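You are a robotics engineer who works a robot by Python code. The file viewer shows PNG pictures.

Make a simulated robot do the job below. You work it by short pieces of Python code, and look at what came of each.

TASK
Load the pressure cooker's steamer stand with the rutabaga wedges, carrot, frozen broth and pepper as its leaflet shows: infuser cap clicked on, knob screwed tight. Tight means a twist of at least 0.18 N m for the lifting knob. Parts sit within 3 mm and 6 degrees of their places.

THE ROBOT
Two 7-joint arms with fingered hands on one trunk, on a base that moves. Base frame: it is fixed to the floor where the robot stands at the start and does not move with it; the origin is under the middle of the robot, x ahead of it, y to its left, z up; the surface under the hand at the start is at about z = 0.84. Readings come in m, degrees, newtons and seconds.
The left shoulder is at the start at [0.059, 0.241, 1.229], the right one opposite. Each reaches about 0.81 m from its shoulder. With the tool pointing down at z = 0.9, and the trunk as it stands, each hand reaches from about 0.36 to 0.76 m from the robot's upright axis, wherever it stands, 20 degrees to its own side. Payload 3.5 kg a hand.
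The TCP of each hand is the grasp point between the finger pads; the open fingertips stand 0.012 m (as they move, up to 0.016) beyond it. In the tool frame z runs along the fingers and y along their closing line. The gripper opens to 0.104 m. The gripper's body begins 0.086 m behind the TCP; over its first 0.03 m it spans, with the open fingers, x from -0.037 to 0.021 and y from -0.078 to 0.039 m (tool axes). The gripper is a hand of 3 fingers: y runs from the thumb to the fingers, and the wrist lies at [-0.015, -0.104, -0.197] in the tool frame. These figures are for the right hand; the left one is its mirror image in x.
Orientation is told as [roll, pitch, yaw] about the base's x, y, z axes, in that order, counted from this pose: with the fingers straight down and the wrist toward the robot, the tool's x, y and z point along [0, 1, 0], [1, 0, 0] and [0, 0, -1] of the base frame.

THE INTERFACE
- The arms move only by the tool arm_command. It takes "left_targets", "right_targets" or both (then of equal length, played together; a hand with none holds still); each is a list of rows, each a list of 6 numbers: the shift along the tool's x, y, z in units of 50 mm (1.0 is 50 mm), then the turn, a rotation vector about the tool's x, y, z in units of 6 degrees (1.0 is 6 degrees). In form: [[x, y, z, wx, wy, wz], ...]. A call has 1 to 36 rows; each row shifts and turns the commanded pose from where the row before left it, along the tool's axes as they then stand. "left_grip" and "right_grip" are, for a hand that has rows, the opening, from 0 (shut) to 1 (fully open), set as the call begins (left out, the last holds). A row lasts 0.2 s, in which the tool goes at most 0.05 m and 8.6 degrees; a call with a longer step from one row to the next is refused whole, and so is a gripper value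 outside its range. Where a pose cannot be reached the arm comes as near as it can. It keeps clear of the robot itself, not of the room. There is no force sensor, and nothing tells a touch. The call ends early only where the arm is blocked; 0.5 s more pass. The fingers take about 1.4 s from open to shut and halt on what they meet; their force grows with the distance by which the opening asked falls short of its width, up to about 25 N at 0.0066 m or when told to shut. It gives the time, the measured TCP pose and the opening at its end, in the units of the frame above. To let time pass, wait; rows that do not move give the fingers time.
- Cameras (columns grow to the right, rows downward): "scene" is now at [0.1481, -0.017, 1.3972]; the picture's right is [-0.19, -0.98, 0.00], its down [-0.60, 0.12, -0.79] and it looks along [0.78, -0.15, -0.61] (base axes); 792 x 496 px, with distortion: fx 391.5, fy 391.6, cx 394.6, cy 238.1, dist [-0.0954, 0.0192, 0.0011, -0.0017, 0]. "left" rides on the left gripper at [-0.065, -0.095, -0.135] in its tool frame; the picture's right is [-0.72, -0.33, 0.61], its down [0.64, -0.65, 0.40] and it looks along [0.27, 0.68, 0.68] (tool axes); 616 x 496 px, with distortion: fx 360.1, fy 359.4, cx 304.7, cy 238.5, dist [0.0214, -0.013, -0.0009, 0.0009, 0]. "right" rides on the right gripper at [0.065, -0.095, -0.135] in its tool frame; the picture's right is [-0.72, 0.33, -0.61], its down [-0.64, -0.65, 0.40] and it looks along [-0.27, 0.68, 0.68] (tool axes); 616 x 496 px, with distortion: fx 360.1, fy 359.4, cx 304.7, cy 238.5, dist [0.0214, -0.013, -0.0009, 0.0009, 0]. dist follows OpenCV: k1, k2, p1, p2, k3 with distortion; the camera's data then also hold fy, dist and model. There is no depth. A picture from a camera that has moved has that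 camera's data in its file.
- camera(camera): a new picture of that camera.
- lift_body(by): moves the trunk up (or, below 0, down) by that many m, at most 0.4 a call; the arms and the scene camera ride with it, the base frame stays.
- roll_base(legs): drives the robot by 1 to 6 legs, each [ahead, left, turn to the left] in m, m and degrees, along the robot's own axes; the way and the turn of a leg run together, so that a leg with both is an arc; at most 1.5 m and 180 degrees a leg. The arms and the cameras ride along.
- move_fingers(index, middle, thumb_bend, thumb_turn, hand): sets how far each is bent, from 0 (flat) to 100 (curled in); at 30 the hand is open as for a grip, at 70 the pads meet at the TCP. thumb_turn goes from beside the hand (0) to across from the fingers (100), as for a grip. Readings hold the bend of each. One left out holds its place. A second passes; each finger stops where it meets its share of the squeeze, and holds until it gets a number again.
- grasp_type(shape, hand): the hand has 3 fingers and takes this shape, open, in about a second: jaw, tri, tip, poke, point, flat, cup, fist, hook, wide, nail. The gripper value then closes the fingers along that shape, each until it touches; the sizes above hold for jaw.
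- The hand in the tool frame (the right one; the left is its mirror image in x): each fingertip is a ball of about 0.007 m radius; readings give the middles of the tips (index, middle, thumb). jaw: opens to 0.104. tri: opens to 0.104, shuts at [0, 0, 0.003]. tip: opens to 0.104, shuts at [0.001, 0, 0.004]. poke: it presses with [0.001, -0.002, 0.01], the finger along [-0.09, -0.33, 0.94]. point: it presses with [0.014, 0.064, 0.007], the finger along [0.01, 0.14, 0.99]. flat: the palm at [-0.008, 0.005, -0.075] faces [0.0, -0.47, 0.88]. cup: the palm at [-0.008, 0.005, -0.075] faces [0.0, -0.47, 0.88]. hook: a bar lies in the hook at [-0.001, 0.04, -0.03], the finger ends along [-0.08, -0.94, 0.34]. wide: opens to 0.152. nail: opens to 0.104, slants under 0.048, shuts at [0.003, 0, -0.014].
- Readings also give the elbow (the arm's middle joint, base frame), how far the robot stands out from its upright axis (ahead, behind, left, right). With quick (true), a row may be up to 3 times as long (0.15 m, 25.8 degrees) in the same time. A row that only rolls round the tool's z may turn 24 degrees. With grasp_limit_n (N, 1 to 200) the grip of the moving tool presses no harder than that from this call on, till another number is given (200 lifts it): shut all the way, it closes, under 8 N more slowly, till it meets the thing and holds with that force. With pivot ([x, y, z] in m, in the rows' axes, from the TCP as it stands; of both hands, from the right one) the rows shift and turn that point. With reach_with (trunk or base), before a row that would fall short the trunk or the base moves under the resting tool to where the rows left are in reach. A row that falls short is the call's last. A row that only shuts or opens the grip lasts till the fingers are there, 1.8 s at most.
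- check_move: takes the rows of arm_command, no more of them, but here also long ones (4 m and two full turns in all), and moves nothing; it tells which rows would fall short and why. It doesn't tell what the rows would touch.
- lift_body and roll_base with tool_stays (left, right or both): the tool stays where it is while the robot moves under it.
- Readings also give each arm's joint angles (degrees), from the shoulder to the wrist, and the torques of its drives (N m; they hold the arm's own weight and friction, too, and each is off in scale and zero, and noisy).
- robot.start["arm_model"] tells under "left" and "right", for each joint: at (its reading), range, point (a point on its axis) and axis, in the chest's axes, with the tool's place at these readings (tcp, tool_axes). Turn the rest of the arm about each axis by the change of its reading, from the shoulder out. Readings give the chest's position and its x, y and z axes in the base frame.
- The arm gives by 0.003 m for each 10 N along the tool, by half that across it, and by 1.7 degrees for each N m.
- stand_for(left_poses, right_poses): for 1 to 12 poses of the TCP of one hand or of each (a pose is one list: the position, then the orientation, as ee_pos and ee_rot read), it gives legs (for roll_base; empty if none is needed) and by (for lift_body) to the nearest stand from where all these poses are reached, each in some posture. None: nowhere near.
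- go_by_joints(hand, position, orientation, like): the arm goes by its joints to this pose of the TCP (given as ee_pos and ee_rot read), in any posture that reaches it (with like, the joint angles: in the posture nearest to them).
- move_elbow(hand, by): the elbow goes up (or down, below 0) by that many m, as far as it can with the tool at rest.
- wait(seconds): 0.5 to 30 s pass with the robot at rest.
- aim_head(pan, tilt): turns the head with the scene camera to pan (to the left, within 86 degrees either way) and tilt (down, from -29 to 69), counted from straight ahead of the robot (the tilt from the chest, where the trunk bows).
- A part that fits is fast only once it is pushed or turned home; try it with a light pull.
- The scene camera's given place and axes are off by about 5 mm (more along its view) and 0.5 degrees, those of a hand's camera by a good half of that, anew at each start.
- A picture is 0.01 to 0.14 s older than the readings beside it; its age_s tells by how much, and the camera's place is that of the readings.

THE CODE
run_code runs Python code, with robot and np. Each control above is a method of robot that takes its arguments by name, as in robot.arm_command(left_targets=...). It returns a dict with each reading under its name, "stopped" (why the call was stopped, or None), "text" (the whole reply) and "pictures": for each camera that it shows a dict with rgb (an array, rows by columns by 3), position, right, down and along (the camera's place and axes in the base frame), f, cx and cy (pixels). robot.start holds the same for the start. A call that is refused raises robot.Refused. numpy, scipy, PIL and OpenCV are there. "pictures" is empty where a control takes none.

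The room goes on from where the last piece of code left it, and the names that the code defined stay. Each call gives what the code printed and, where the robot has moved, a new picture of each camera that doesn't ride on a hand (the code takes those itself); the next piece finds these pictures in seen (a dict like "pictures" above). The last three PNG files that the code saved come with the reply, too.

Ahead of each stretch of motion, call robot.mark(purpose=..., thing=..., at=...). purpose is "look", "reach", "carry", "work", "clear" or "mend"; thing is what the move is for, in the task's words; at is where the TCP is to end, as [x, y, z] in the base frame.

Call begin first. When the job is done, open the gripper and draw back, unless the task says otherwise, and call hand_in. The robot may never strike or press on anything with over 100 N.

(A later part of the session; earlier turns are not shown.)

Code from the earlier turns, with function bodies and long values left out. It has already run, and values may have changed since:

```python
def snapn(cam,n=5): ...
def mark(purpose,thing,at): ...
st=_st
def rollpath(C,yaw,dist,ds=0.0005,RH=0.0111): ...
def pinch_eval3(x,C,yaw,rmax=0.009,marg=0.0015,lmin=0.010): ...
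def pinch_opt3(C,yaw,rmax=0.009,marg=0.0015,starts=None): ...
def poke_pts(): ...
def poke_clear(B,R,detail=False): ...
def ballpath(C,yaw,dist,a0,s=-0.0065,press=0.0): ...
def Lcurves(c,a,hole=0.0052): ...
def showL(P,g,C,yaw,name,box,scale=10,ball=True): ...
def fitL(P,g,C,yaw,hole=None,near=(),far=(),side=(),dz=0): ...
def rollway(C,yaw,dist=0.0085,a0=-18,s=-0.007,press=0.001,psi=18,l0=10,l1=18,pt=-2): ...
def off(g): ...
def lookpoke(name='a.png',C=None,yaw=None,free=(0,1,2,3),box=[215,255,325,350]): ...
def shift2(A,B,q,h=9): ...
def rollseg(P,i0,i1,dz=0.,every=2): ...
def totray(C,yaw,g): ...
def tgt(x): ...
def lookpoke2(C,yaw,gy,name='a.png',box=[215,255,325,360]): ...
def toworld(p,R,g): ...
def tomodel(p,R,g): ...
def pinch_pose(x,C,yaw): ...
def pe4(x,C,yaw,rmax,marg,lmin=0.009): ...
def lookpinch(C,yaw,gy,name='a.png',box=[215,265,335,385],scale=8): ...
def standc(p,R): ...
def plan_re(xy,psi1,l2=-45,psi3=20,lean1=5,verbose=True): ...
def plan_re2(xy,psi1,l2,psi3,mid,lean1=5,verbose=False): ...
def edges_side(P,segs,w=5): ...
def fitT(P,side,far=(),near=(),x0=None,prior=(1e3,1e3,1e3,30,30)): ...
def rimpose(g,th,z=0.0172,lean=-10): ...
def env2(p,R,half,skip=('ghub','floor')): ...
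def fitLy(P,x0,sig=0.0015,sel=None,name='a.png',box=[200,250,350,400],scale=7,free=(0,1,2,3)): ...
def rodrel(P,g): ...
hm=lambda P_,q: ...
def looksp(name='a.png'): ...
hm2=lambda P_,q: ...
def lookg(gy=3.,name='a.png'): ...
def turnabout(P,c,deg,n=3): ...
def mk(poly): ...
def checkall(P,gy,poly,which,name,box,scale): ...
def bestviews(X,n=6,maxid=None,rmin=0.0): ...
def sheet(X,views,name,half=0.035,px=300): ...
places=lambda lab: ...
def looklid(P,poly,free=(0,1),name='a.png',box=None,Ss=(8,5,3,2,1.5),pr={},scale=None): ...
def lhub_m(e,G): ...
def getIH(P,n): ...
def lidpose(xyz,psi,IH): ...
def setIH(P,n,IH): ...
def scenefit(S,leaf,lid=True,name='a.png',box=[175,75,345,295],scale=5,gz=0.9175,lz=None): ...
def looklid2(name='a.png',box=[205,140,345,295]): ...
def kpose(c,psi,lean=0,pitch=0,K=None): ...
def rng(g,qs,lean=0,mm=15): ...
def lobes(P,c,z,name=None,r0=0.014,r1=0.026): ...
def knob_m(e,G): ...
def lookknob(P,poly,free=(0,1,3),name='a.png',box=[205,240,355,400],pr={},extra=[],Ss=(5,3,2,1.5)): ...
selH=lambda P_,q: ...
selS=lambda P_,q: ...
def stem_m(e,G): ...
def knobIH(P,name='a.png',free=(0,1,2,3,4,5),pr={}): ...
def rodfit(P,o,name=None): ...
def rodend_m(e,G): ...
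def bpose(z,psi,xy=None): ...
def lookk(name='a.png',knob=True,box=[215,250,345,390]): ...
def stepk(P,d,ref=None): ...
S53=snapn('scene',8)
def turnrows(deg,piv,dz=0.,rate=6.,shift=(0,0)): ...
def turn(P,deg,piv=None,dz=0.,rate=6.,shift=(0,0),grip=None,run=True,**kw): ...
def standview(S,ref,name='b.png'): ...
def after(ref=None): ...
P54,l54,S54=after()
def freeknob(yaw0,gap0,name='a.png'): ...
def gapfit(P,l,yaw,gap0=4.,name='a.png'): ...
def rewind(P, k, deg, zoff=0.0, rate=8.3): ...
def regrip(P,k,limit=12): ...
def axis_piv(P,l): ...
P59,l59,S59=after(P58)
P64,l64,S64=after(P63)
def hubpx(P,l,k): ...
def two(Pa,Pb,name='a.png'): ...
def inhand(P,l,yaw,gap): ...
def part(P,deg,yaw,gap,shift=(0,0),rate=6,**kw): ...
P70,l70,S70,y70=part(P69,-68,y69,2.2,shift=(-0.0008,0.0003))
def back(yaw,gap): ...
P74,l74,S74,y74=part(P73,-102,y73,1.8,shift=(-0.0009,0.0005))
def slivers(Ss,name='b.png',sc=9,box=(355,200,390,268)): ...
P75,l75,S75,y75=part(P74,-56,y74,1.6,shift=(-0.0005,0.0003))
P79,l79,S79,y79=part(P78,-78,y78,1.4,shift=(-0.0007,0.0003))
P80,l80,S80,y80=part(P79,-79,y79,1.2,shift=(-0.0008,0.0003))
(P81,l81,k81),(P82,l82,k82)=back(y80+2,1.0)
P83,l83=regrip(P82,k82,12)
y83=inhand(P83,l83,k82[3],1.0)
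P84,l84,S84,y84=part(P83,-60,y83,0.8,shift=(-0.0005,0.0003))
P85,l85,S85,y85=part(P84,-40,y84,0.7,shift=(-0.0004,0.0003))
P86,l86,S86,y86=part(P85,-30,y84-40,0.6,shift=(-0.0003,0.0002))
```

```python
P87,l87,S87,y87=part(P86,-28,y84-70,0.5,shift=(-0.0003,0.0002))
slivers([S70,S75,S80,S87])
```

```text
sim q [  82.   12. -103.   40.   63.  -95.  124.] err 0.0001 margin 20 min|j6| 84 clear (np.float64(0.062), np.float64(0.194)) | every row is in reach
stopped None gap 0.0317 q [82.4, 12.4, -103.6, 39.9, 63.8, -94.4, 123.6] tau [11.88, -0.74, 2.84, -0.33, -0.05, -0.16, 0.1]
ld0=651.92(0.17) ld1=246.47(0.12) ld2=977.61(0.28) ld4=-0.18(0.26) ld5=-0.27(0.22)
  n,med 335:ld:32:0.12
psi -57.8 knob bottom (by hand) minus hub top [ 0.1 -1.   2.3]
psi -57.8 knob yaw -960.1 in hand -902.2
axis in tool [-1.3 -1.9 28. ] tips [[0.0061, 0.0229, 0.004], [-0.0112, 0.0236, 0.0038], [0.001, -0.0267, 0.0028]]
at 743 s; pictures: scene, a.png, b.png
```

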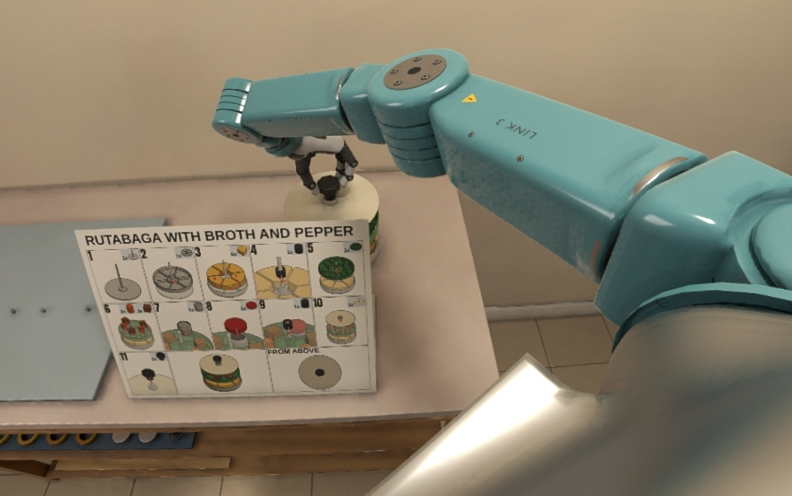

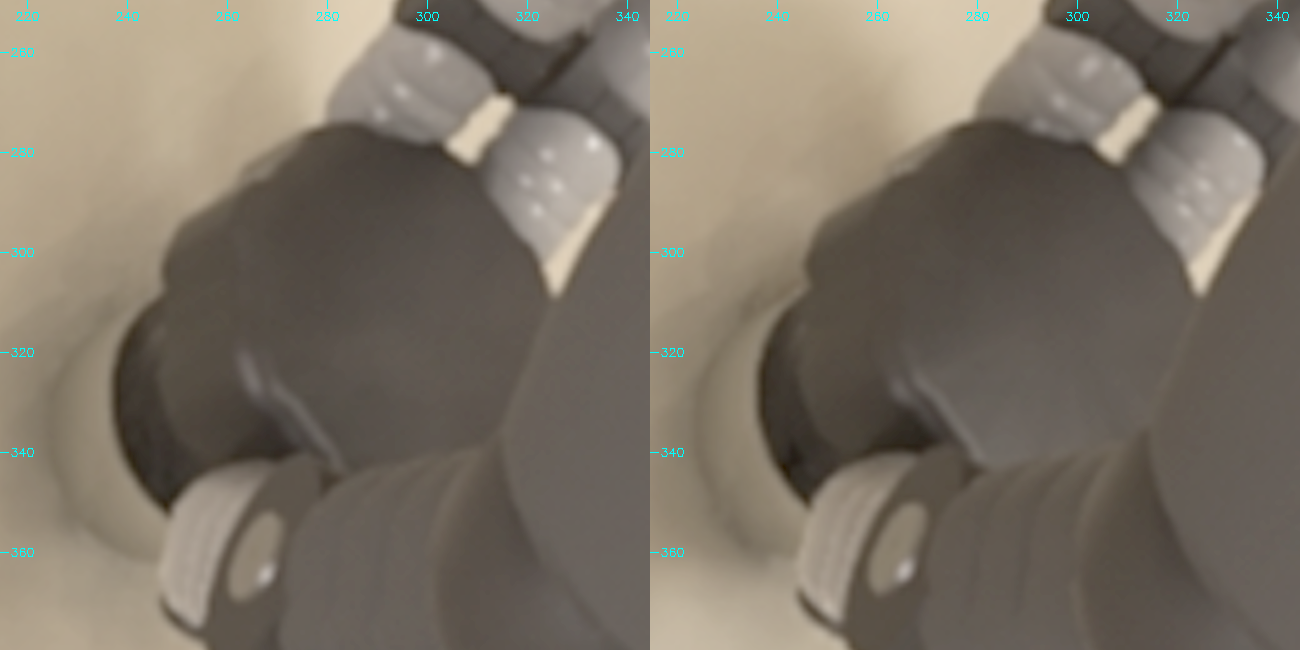

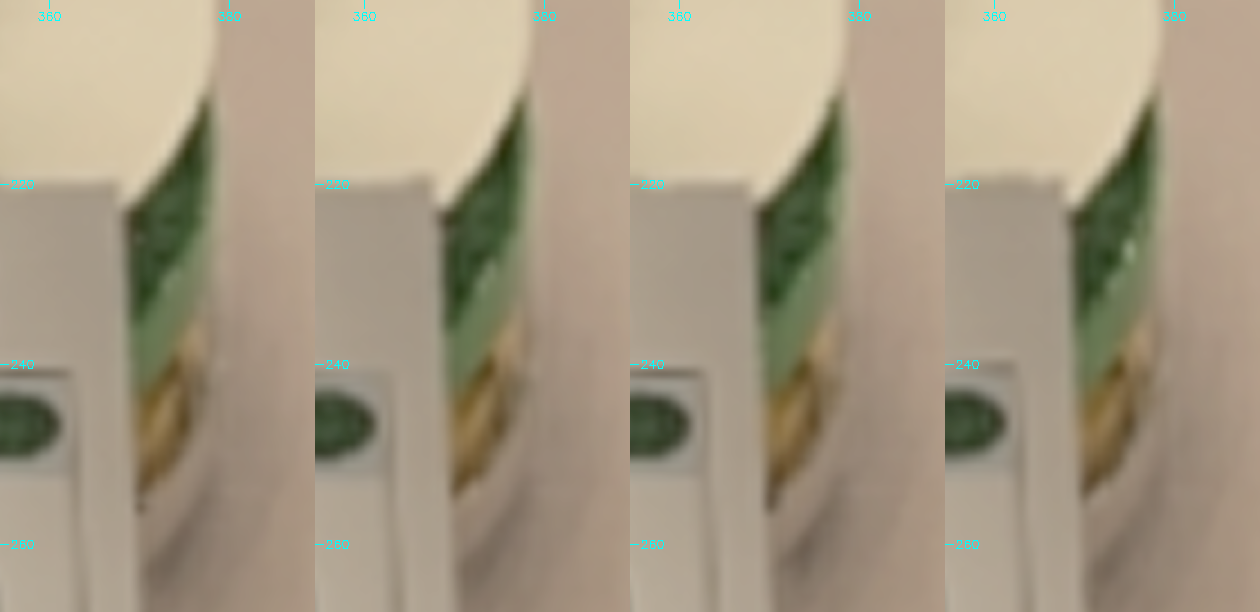

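```python
(P88,l88,k88),(P89,l89,k89)=back(y84-98,0.5)
```

```text
gap 0.0521 bend [49.0, 49.0, 50.0, 100.0] tips [[0.0057, 0.0344, 0.0036], [-0.012, 0.0337, 0.0043], [-0.0004, -0.0354, 0.0031]]
kn0=651.92(0.13) kn1=245.71(0.20) kn2=998.04(0.28) kn3=-954.09(1.09)
  n,med 337:kn:17:0.28
psi -57.6 knob yaw -954.1 gap mm 1.85 xy [0.1 0. ] head centre in tool [-1.6 -0.9  2.4]
gap vs hub edge 0.77 hub dz 1.02 knob yaw -954.1
sim q [ 78.  40. -93.  49. 128. -55. -72.] err 0.0000 margin 20 min|j6| 23 clear (np.float64(0.036), np.float64(0.196)) | every row is in reach
stopped None gap 0.0521 q [78.2, 39.1, -93.3, 48.7, 127.4, -55.0, -72.3] tau [12.69, 1.21, 3.48, 0.21, 0.35, 0.12, 0.09]
kn0=656.40(0.14) kn1=246.05(0.19) kn2=997.42(0.25) kn3=-955.80(1.23)
  n,med 338:kn:22:0.25
psi 99.7 knob yaw -955.8 gap mm 0.91 xy [ 0.1 -0.1] head centre in tool [-1.5 -2.9  2.9]
gap vs hub edge 0.28 hub dz 0.58 knob yaw -956.3
at 750 s; pictures: scene, a.png, b.png
```

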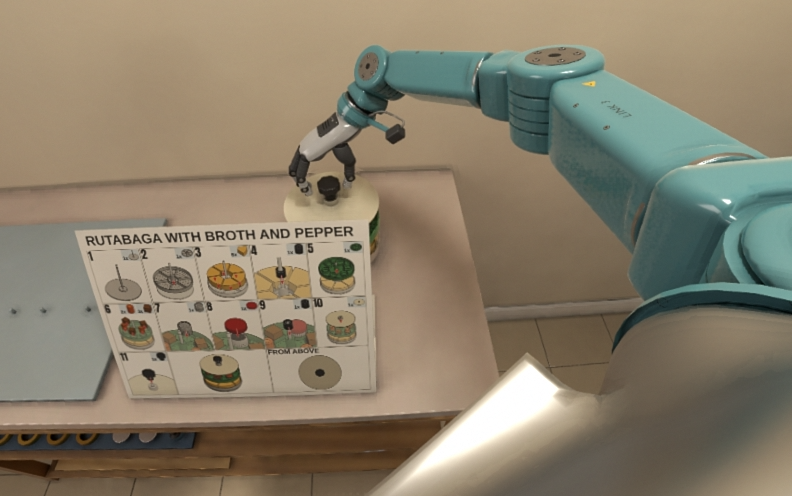

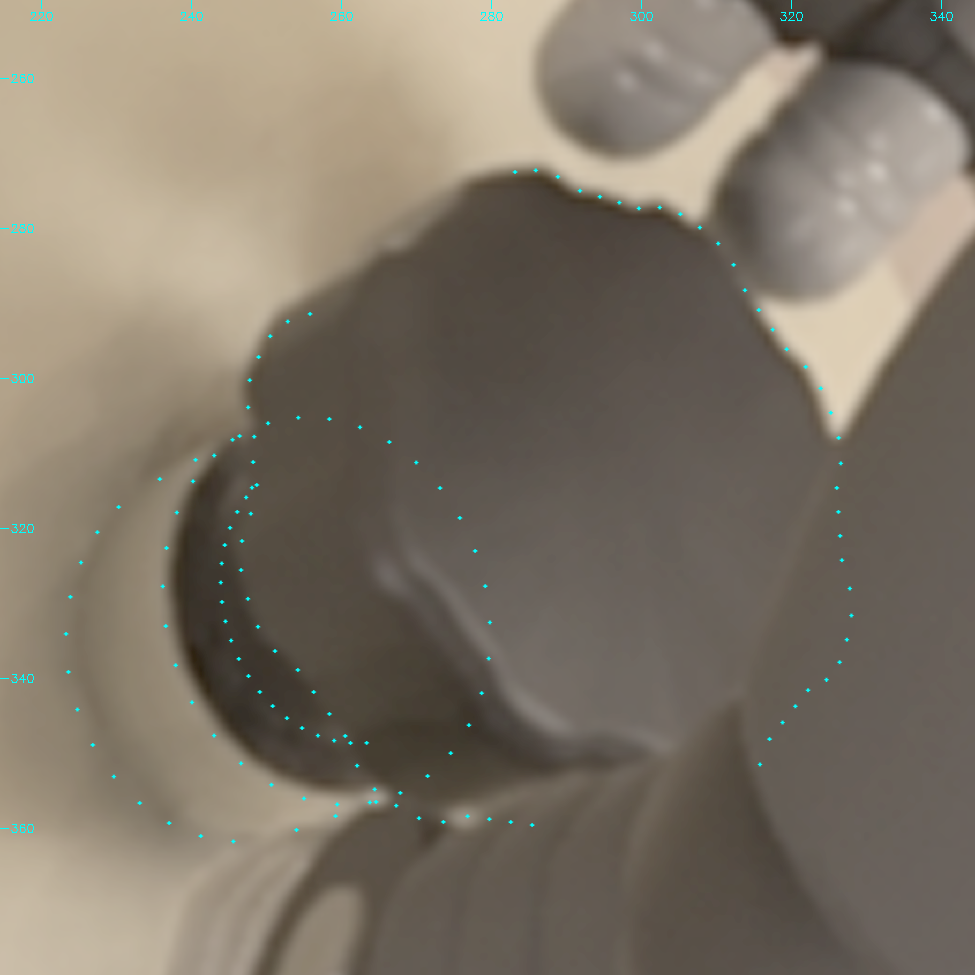

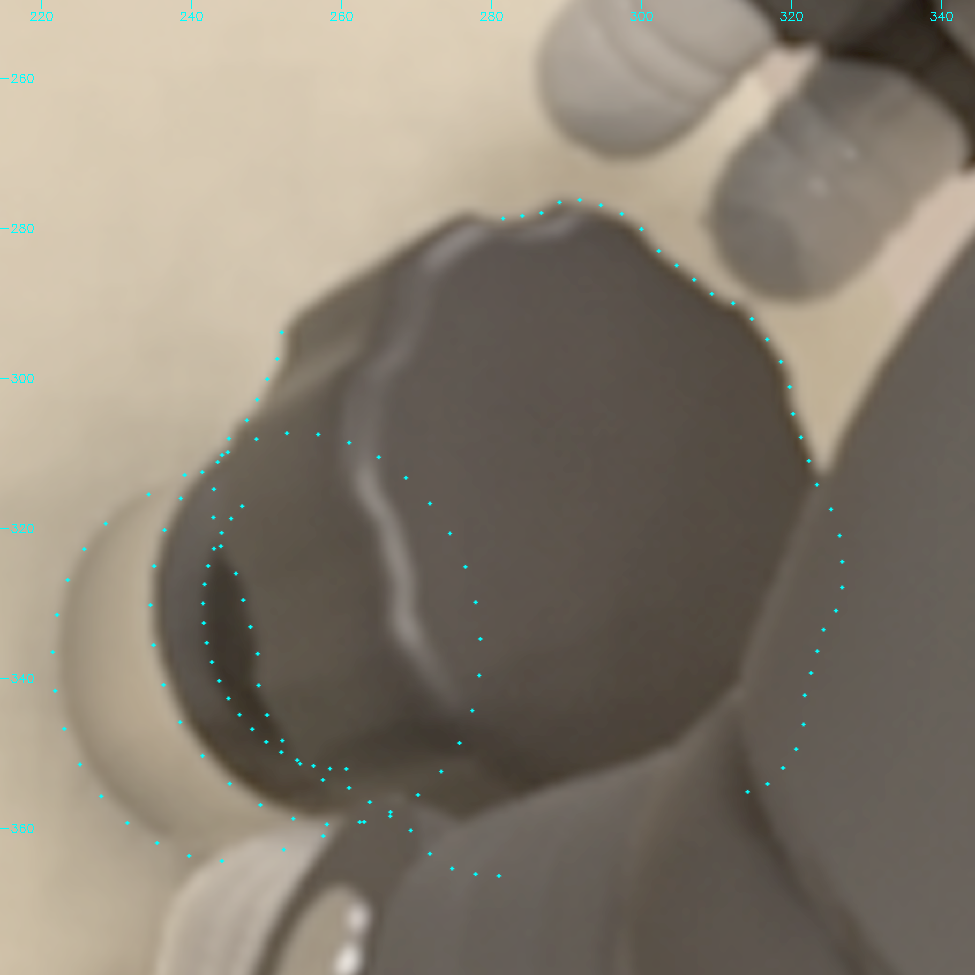

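```python
mark('work','knob',[0.654,0.245,1.025])
P90,l90=regrip(P89,k89,12); y90=inhand(P90,l90,k89[3],0.5); print(axis_piv(P90,l90)*1000, st['right_joint torques'])
S90b=snapn('scene',8)
P91,l91,S91b,y91=part(P90,-35,y90,0.4,shift=(-0.0003,0.0002))
slivers([S53,S90b,S84,S91b])
```

```text
gap 0.0336 [[0.0062, 0.0228, 0.0035], [-0.0105, 0.024, 0.0042], [0.0005, -0.027, 0.0033]]
ld0=655.20(0.15) ld1=245.99(0.23) ld2=978.11(0.59) ld4=0.08(0.27) ld5=0.16(0.29)
  n,med 339:ld:31:0.12
psi 99.4 knob bottom (by hand) minus hub top [0.2 0.6 1. ]
psi 99.4 knob yaw -956.9 in hand -1056.3
[-1.1479 -1.4292 28.0015] [12.2, 1.44, 4.1, -0.02, 0.41, 0.08, 0.04]
sim q [  92.   46. -119.   76.   99.  -24.   -3.] err 0.0000 margin 28 min|j6| 24 clear (np.float64(0.049), np.float64(0.21)) | every row is in reach
stopped None gap 0.0339 q [93.0, 46.2, -119.3, 76.1, 99.4, -24.3, -3.8] tau [12.37, 0.44, 5.3, -1.2, -0.01, 0.5, 0.04]
ld0=654.28(0.08) ld1=246.40(0.17) ld2=977.88(0.25) ld4=0.36(0.16) ld5=-0.00(0.27)
  n,med 341:ld:34:0.11
psi 64.9 knob bottom (by hand) minus hub top [0.  0.4 1.3]
psi 64.9 knob yaw -990.7 in hand -1055.6
axis in tool [-1.5 -1.3 28. ] tips [[0.0062, 0.0228, 0.0035], [-0.0105, 0.024, 0.0042], [-0.0006, -0.0259, 0.003]]
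at 753 s; pictures: scene, a.png, b.png
```

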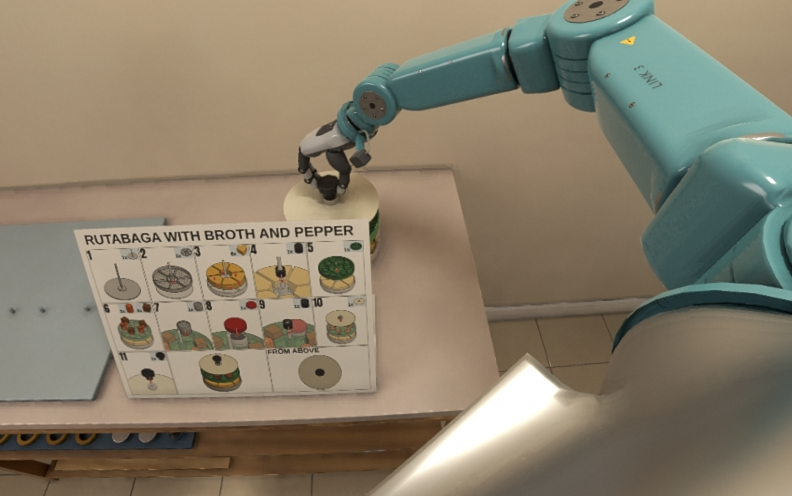

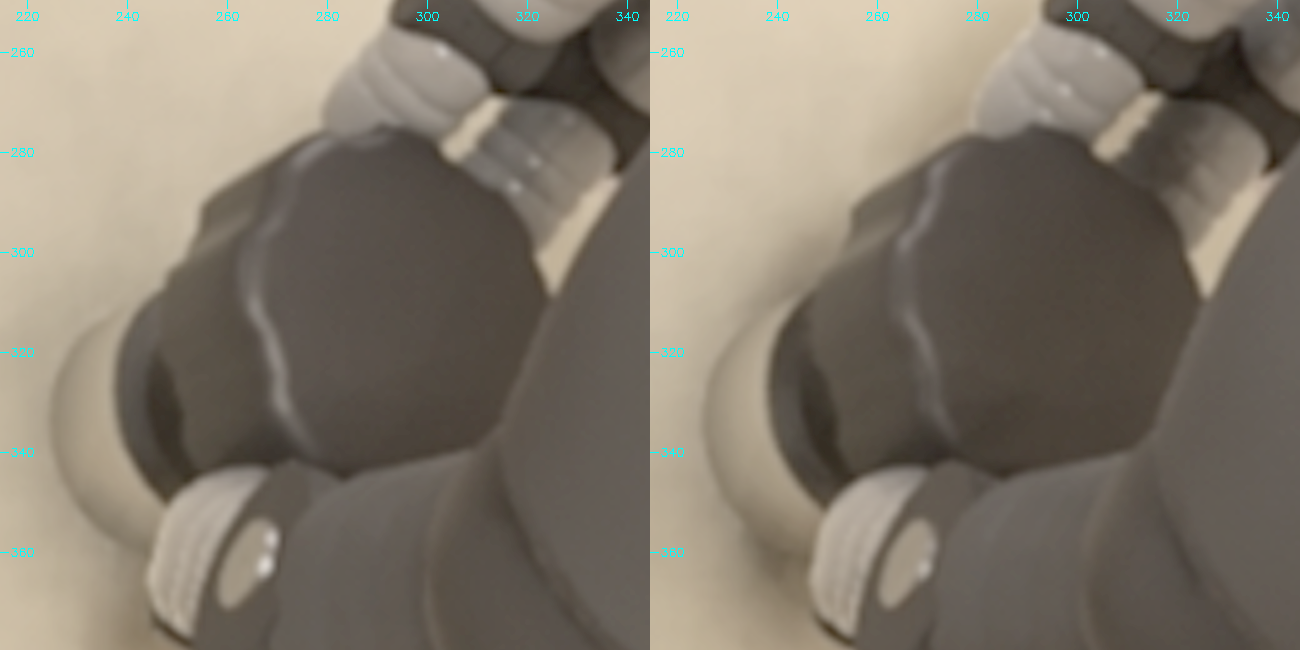

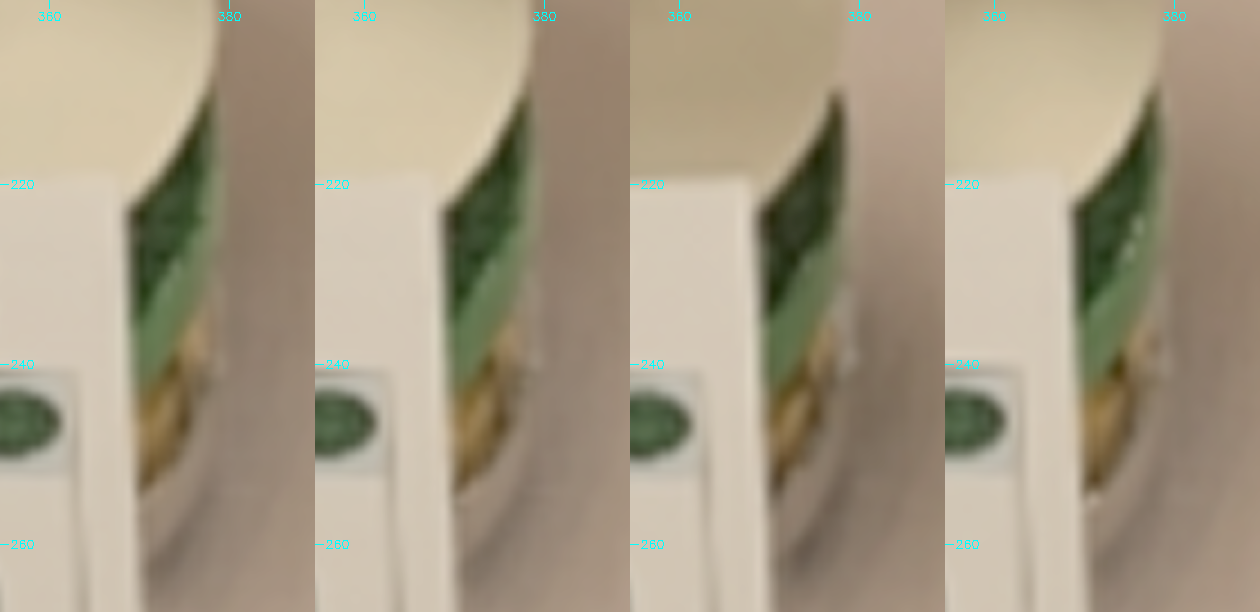

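```python
P92,l92,S92b,y92=part(P91,-35,y91,0.3,shift=(-0.0003,0.0002))
slivers([S54,S79,S84,S92b])
```

```text
sim q [  96.   42. -123.   86.   52.  -41.   75.] err 0.0000 margin 18 min|j6| 21 clear (np.float64(0.037), np.float64(0.193)) | every row is in reach
stopped None gap 0.0319 q [92.6, 43.8, -117.5, 85.9, 50.4, -43.2, 72.3] tau [12.46, 0.24, 5.61, -1.05, -0.74, -0.04, 0.08]
ld0=654.57(0.15) ld1=245.16(0.17) ld2=978.63(0.35) ld4=0.26(0.20) ld5=-0.23(0.29)
  n,med 343:ld:34:0.14
psi 29.9 knob bottom (by hand) minus hub top [0.8 0.2 2.1]
psi 29.9 knob yaw -1025.7 in hand -1055.6
axis in tool [-1.2 -1.8 28. ] tips [[0.0067, 0.023, 0.004], [-0.0105, 0.024, 0.0042], [0.0, -0.026, 0.0032]]
at 755 s; pictures: scene, a.png, b.png
```

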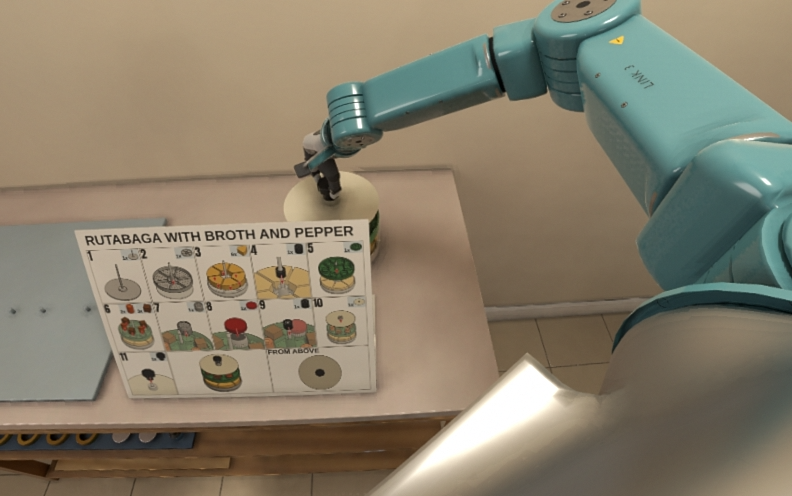

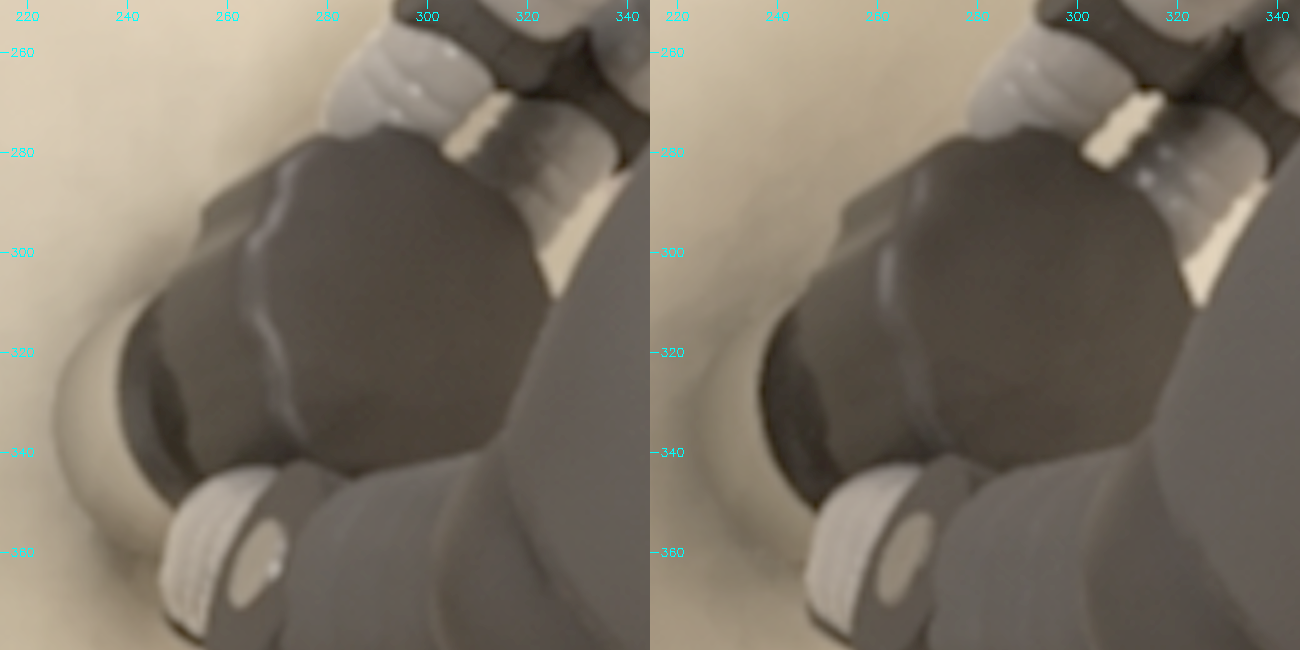

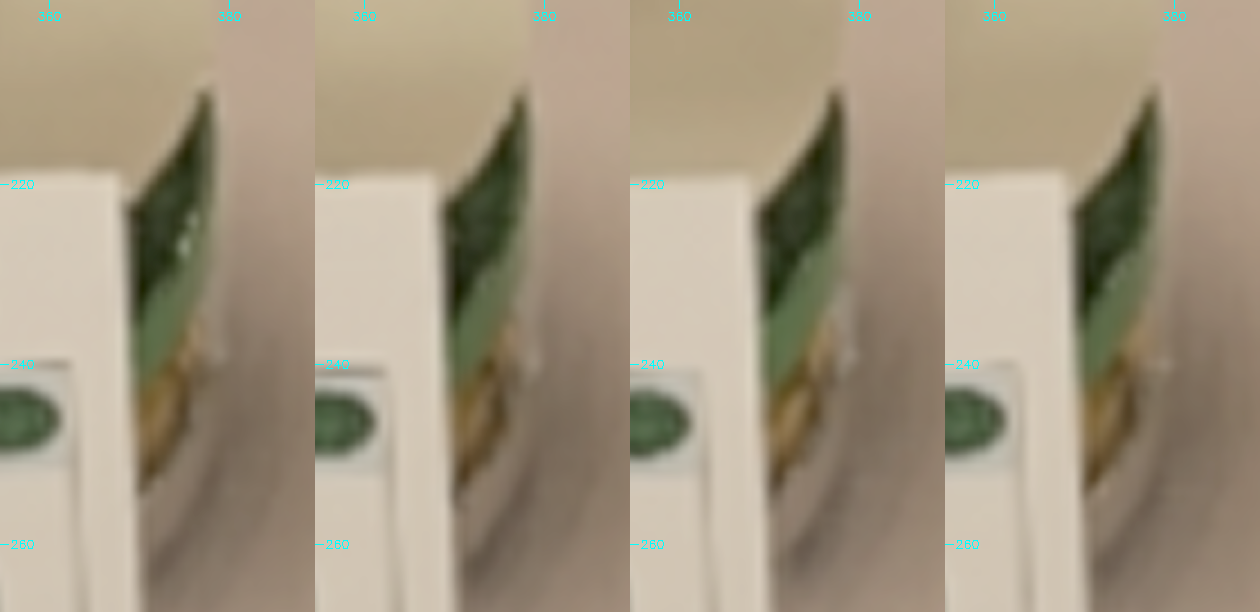

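```python
P93,l93,S93b,y93=part(P92,-30,y92,0.2,shift=(-0.0004,0.0002))
slivers([S64,S74,S85,S93b])
```

```text
sim q [  90.   36. -114.   83.   50.  -66.   99.] err 0.0000 margin 29 min|j6| 43 clear (np.float64(0.038), np.float64(0.191)) | every row is in reach
stopped None gap 0.0339 q [91.5, 35.6, -115.8, 82.1, 50.8, -65.2, 99.5] tau [12.09, 0.53, 3.92, -1.0, -0.65, -0.42, 0.05]
ld0=654.38(0.18) ld1=244.63(0.11) ld2=978.43(0.30) ld4=-0.00(0.26) ld5=-0.31(0.20)
  n,med 345:ld:34:0.12
psi -0.4 knob bottom (by hand) minus hub top [ 1.2 -0.5  1.7]
psi -0.4 knob yaw -1057.5 in hand -1057.1
axis in tool [-1.1 -2.3 28. ] tips [[0.0062, 0.0231, 0.0039], [-0.0112, 0.0231, 0.0044], [0.0, -0.026, 0.0032]]
at 757 s; pictures: scene, a.png, b.png
```

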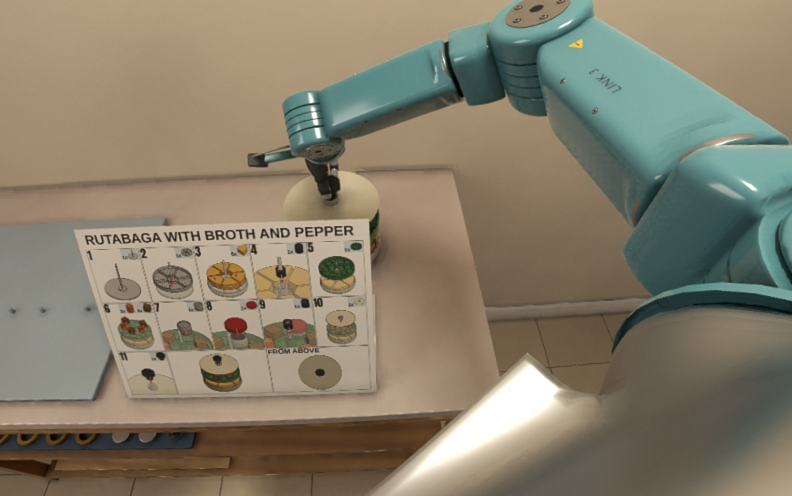

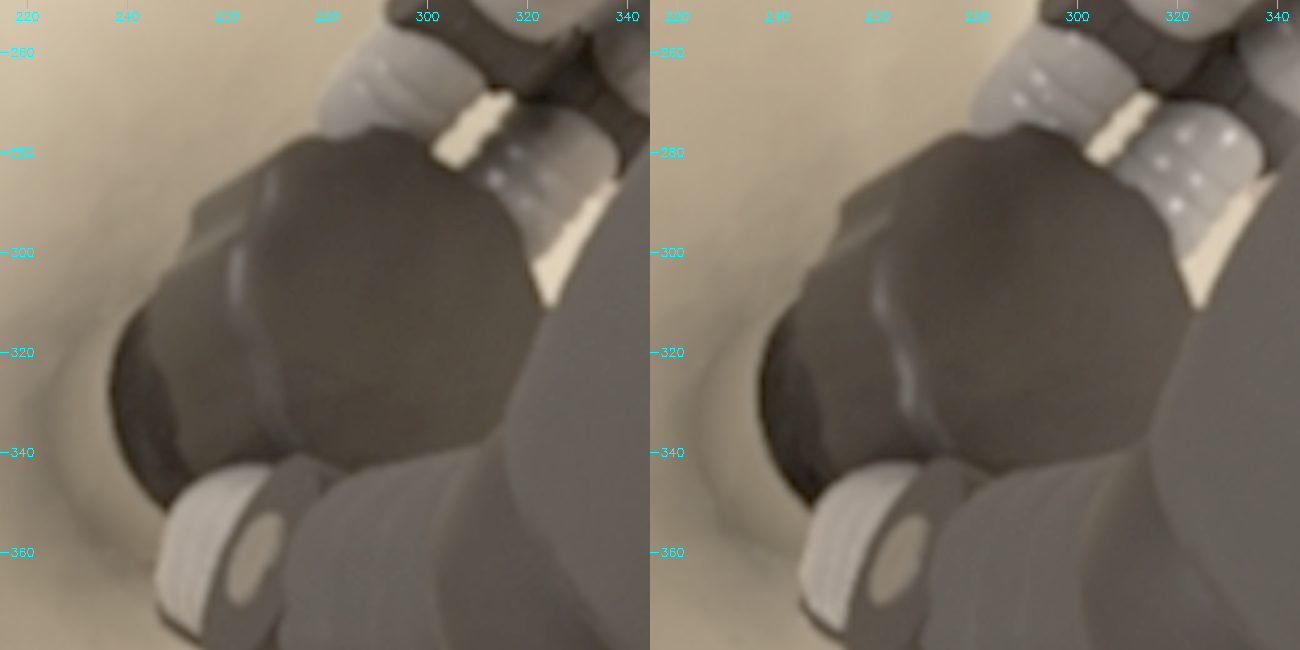

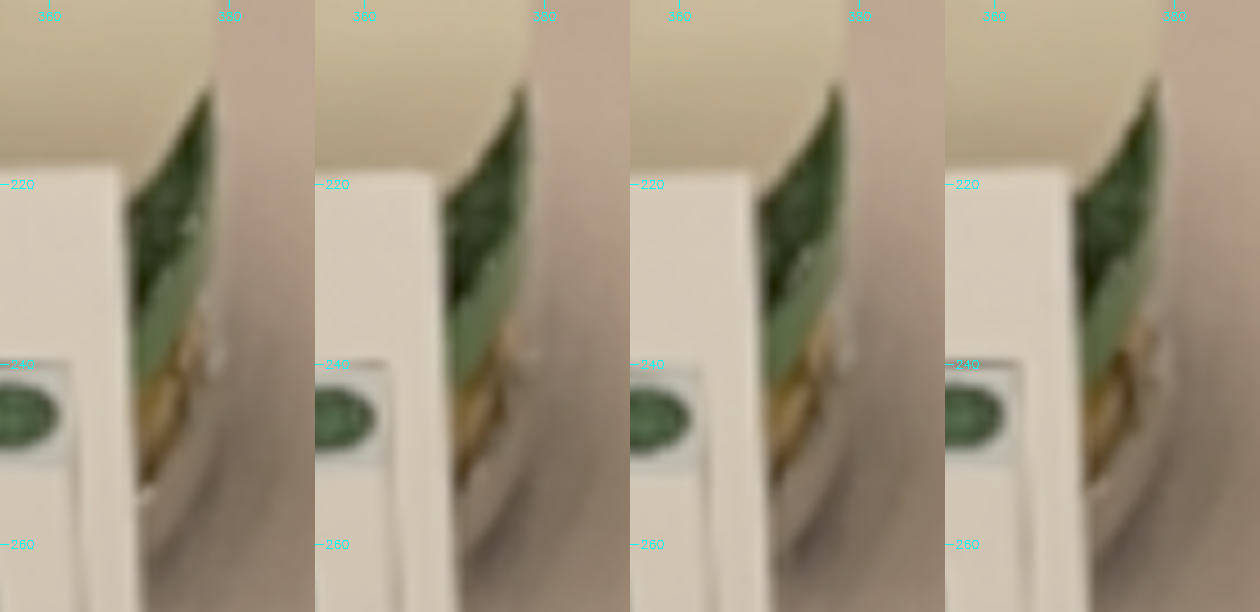

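```python
P94,l94,S94b,y94=part(P93,-30,y93,0.1,shift=(-0.0004,0.0003))
slivers([S85,S93b,S86,S94b])
```

```text
sim q [  88.   25. -112.   67.   60.  -82.  116.] err 0.0001 margin 31 min|j6| 65 clear (np.float64(0.054), np.float64(0.185)) | every row is in reach
stopped None gap 0.0333 q [87.4, 25.0, -110.2, 66.6, 58.7, -83.4, 115.5] tau [13.02, 0.05, 3.89, -0.65, -0.33, -0.72, 0.04]
ld0=653.08(0.19) ld1=244.51(0.09) ld2=978.38(0.28) ld4=-0.16(0.30) ld5=-0.35(0.17)
  n,med 347:ld:32:0.14
psi -30.5 knob bottom (by hand) minus hub top [ 0.4 -0.6  2. ]
psi -30.5 knob yaw -1087.9 in hand -1057.4
axis in tool [-1.4 -1.8 28. ] tips [[0.0068, 0.0233, 0.0044], [-0.0119, 0.0239, 0.0033], [0.0001, -0.0247, 0.0029]]
at 759 s; pictures: scene, a.png, b.png
```

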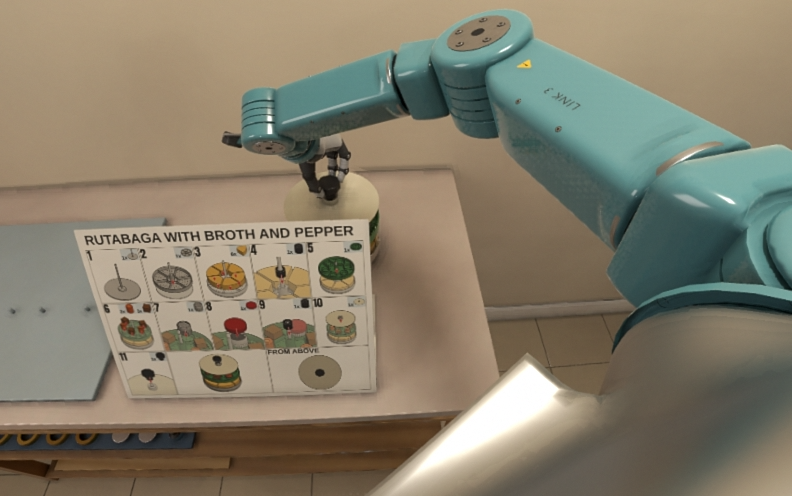

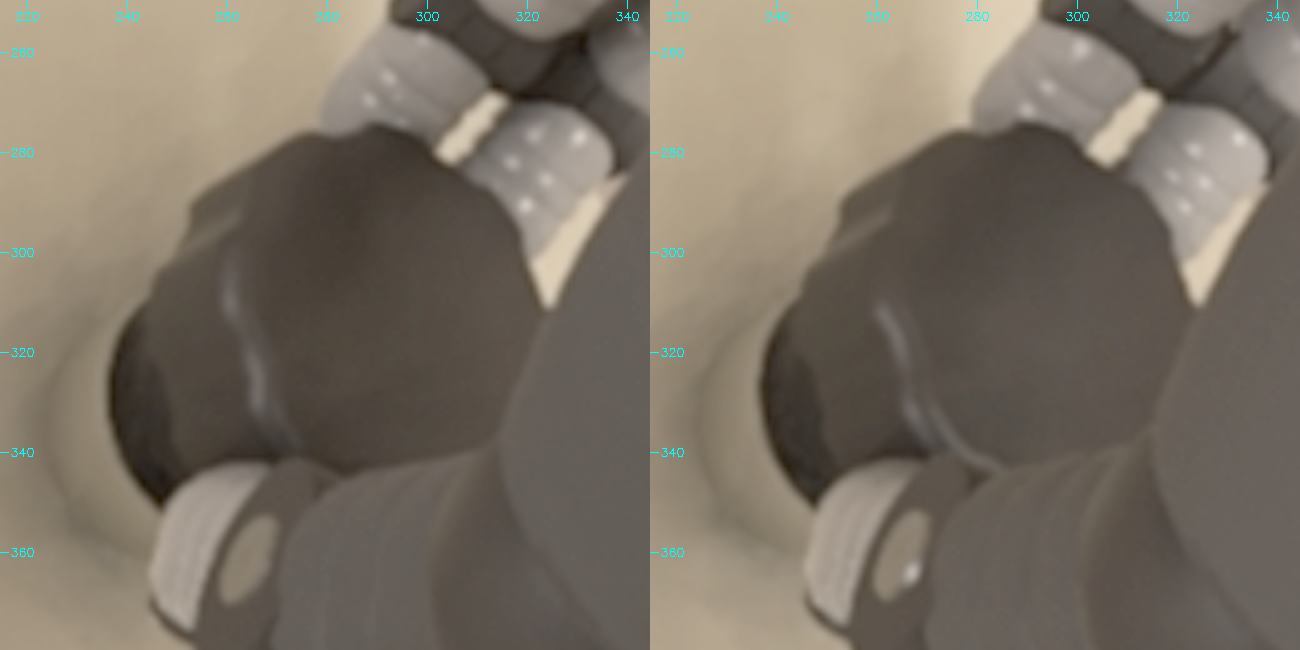

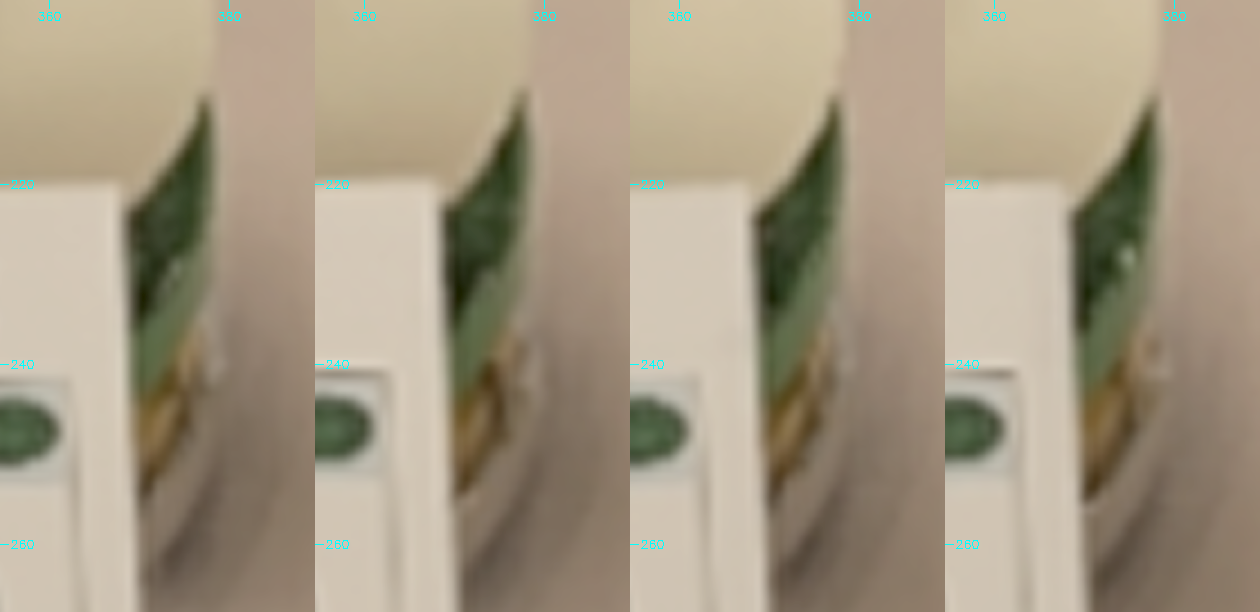

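```python
P95,l95,S95b,y95=part(P94,-27.5,y94,0.1,shift=(-0.0003,0.0002))
slivers([S75,S80,S87,S95b])
```

```text
sim q [  84.   13. -106.   41.   67.  -94.  124.] err 0.0001 margin 20 min|j6| 83 clear (np.float64(0.066), np.float64(0.191)) | every row is in reach
stopped None gap 0.033 q [83.0, 11.8, -106.1, 38.7, 66.4, -93.3, 123.0] tau [14.76, -0.66, 2.88, -0.13, -0.28, -0.26, 0.07]
ld0=653.09(0.17) ld1=245.11(0.13) ld2=978.99(0.29) ld4=-0.23(0.26) ld5=-0.34(0.23)
  n,med 349:ld:32:0.10
psi -57.6 knob bottom (by hand) minus hub top [ 0.5 -0.5  2.2]
psi -57.6 knob yaw -1114.3 in hand -1056.7
axis in tool [-1.9 -1.7 28. ] tips [[0.0066, 0.0231, 0.0039], [-0.0106, 0.0235, 0.0048], [-0.0005, -0.0261, 0.0025]]
at 761 s; pictures: scene, a.png, b.png
```

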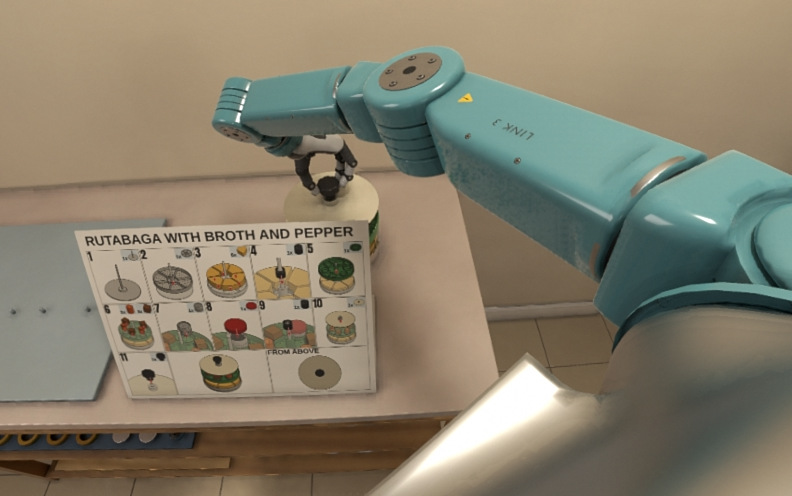

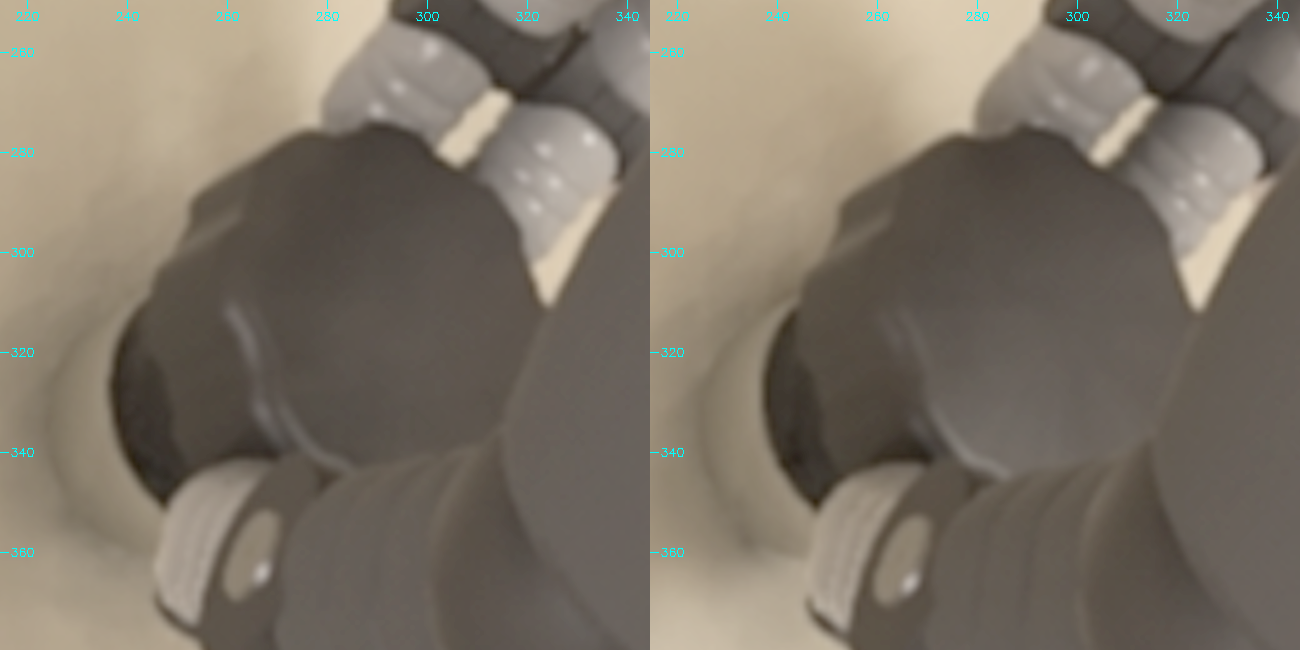

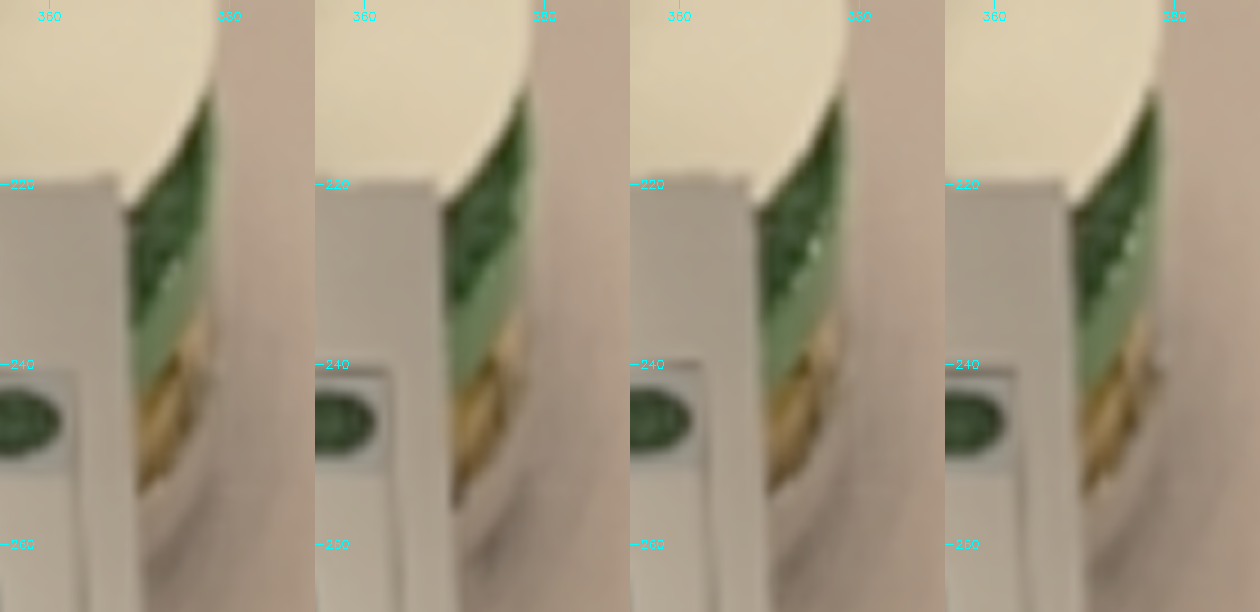

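```python
(P96,l96,k96),(P97,l97,k97)=back(y95,0.0)
```

```text
gap 0.0523 bend [49.0, 49.0, 50.0, 100.0] tips [[0.0069, 0.0332, 0.004], [-0.0115, 0.0349, 0.0046], [0.0004, -0.0353, 0.0029]]
kn0=652.38(0.16) kn1=244.67(0.20) kn2=997.26(0.27) kn3=-1108.46(1.44)
  n,med 351:kn:19:0.39
psi -57.4 knob yaw -1108.5 gap mm 1.00 xy [0.1 0. ] head centre in tool [-2.1 -0.3  4.9]
gap vs hub edge -0.02 hub dz 1.02 knob yaw -1107.9
sim q [ 79.  40. -95.  50. 128. -54. -72.] err 0.0000 margin 21 min|j6| 22 clear (np.float64(0.036), np.float64(0.196)) | every row is in reach
stopped None gap 0.0525 q [77.9, 39.5, -91.9, 49.1, 125.7, -55.5, -71.3] tau [12.18, 0.76, 4.02, -0.04, 0.53, 0.03, 0.04]
kn0=655.46(0.15) kn1=244.67(0.20) kn2=996.34(0.30) kn3=-1110.79(1.78)
  n,med 352:kn:13:0.77
psi 99.3 knob yaw -1110.8 gap mm 0.36 xy [ 0.  -0.1] head centre in tool [-0.7  0.2  2.5]
gap vs hub edge -0.18 hub dz 0.48 knob yaw -1110.4
at 768 s; pictures: scene, a.png, b.png
```

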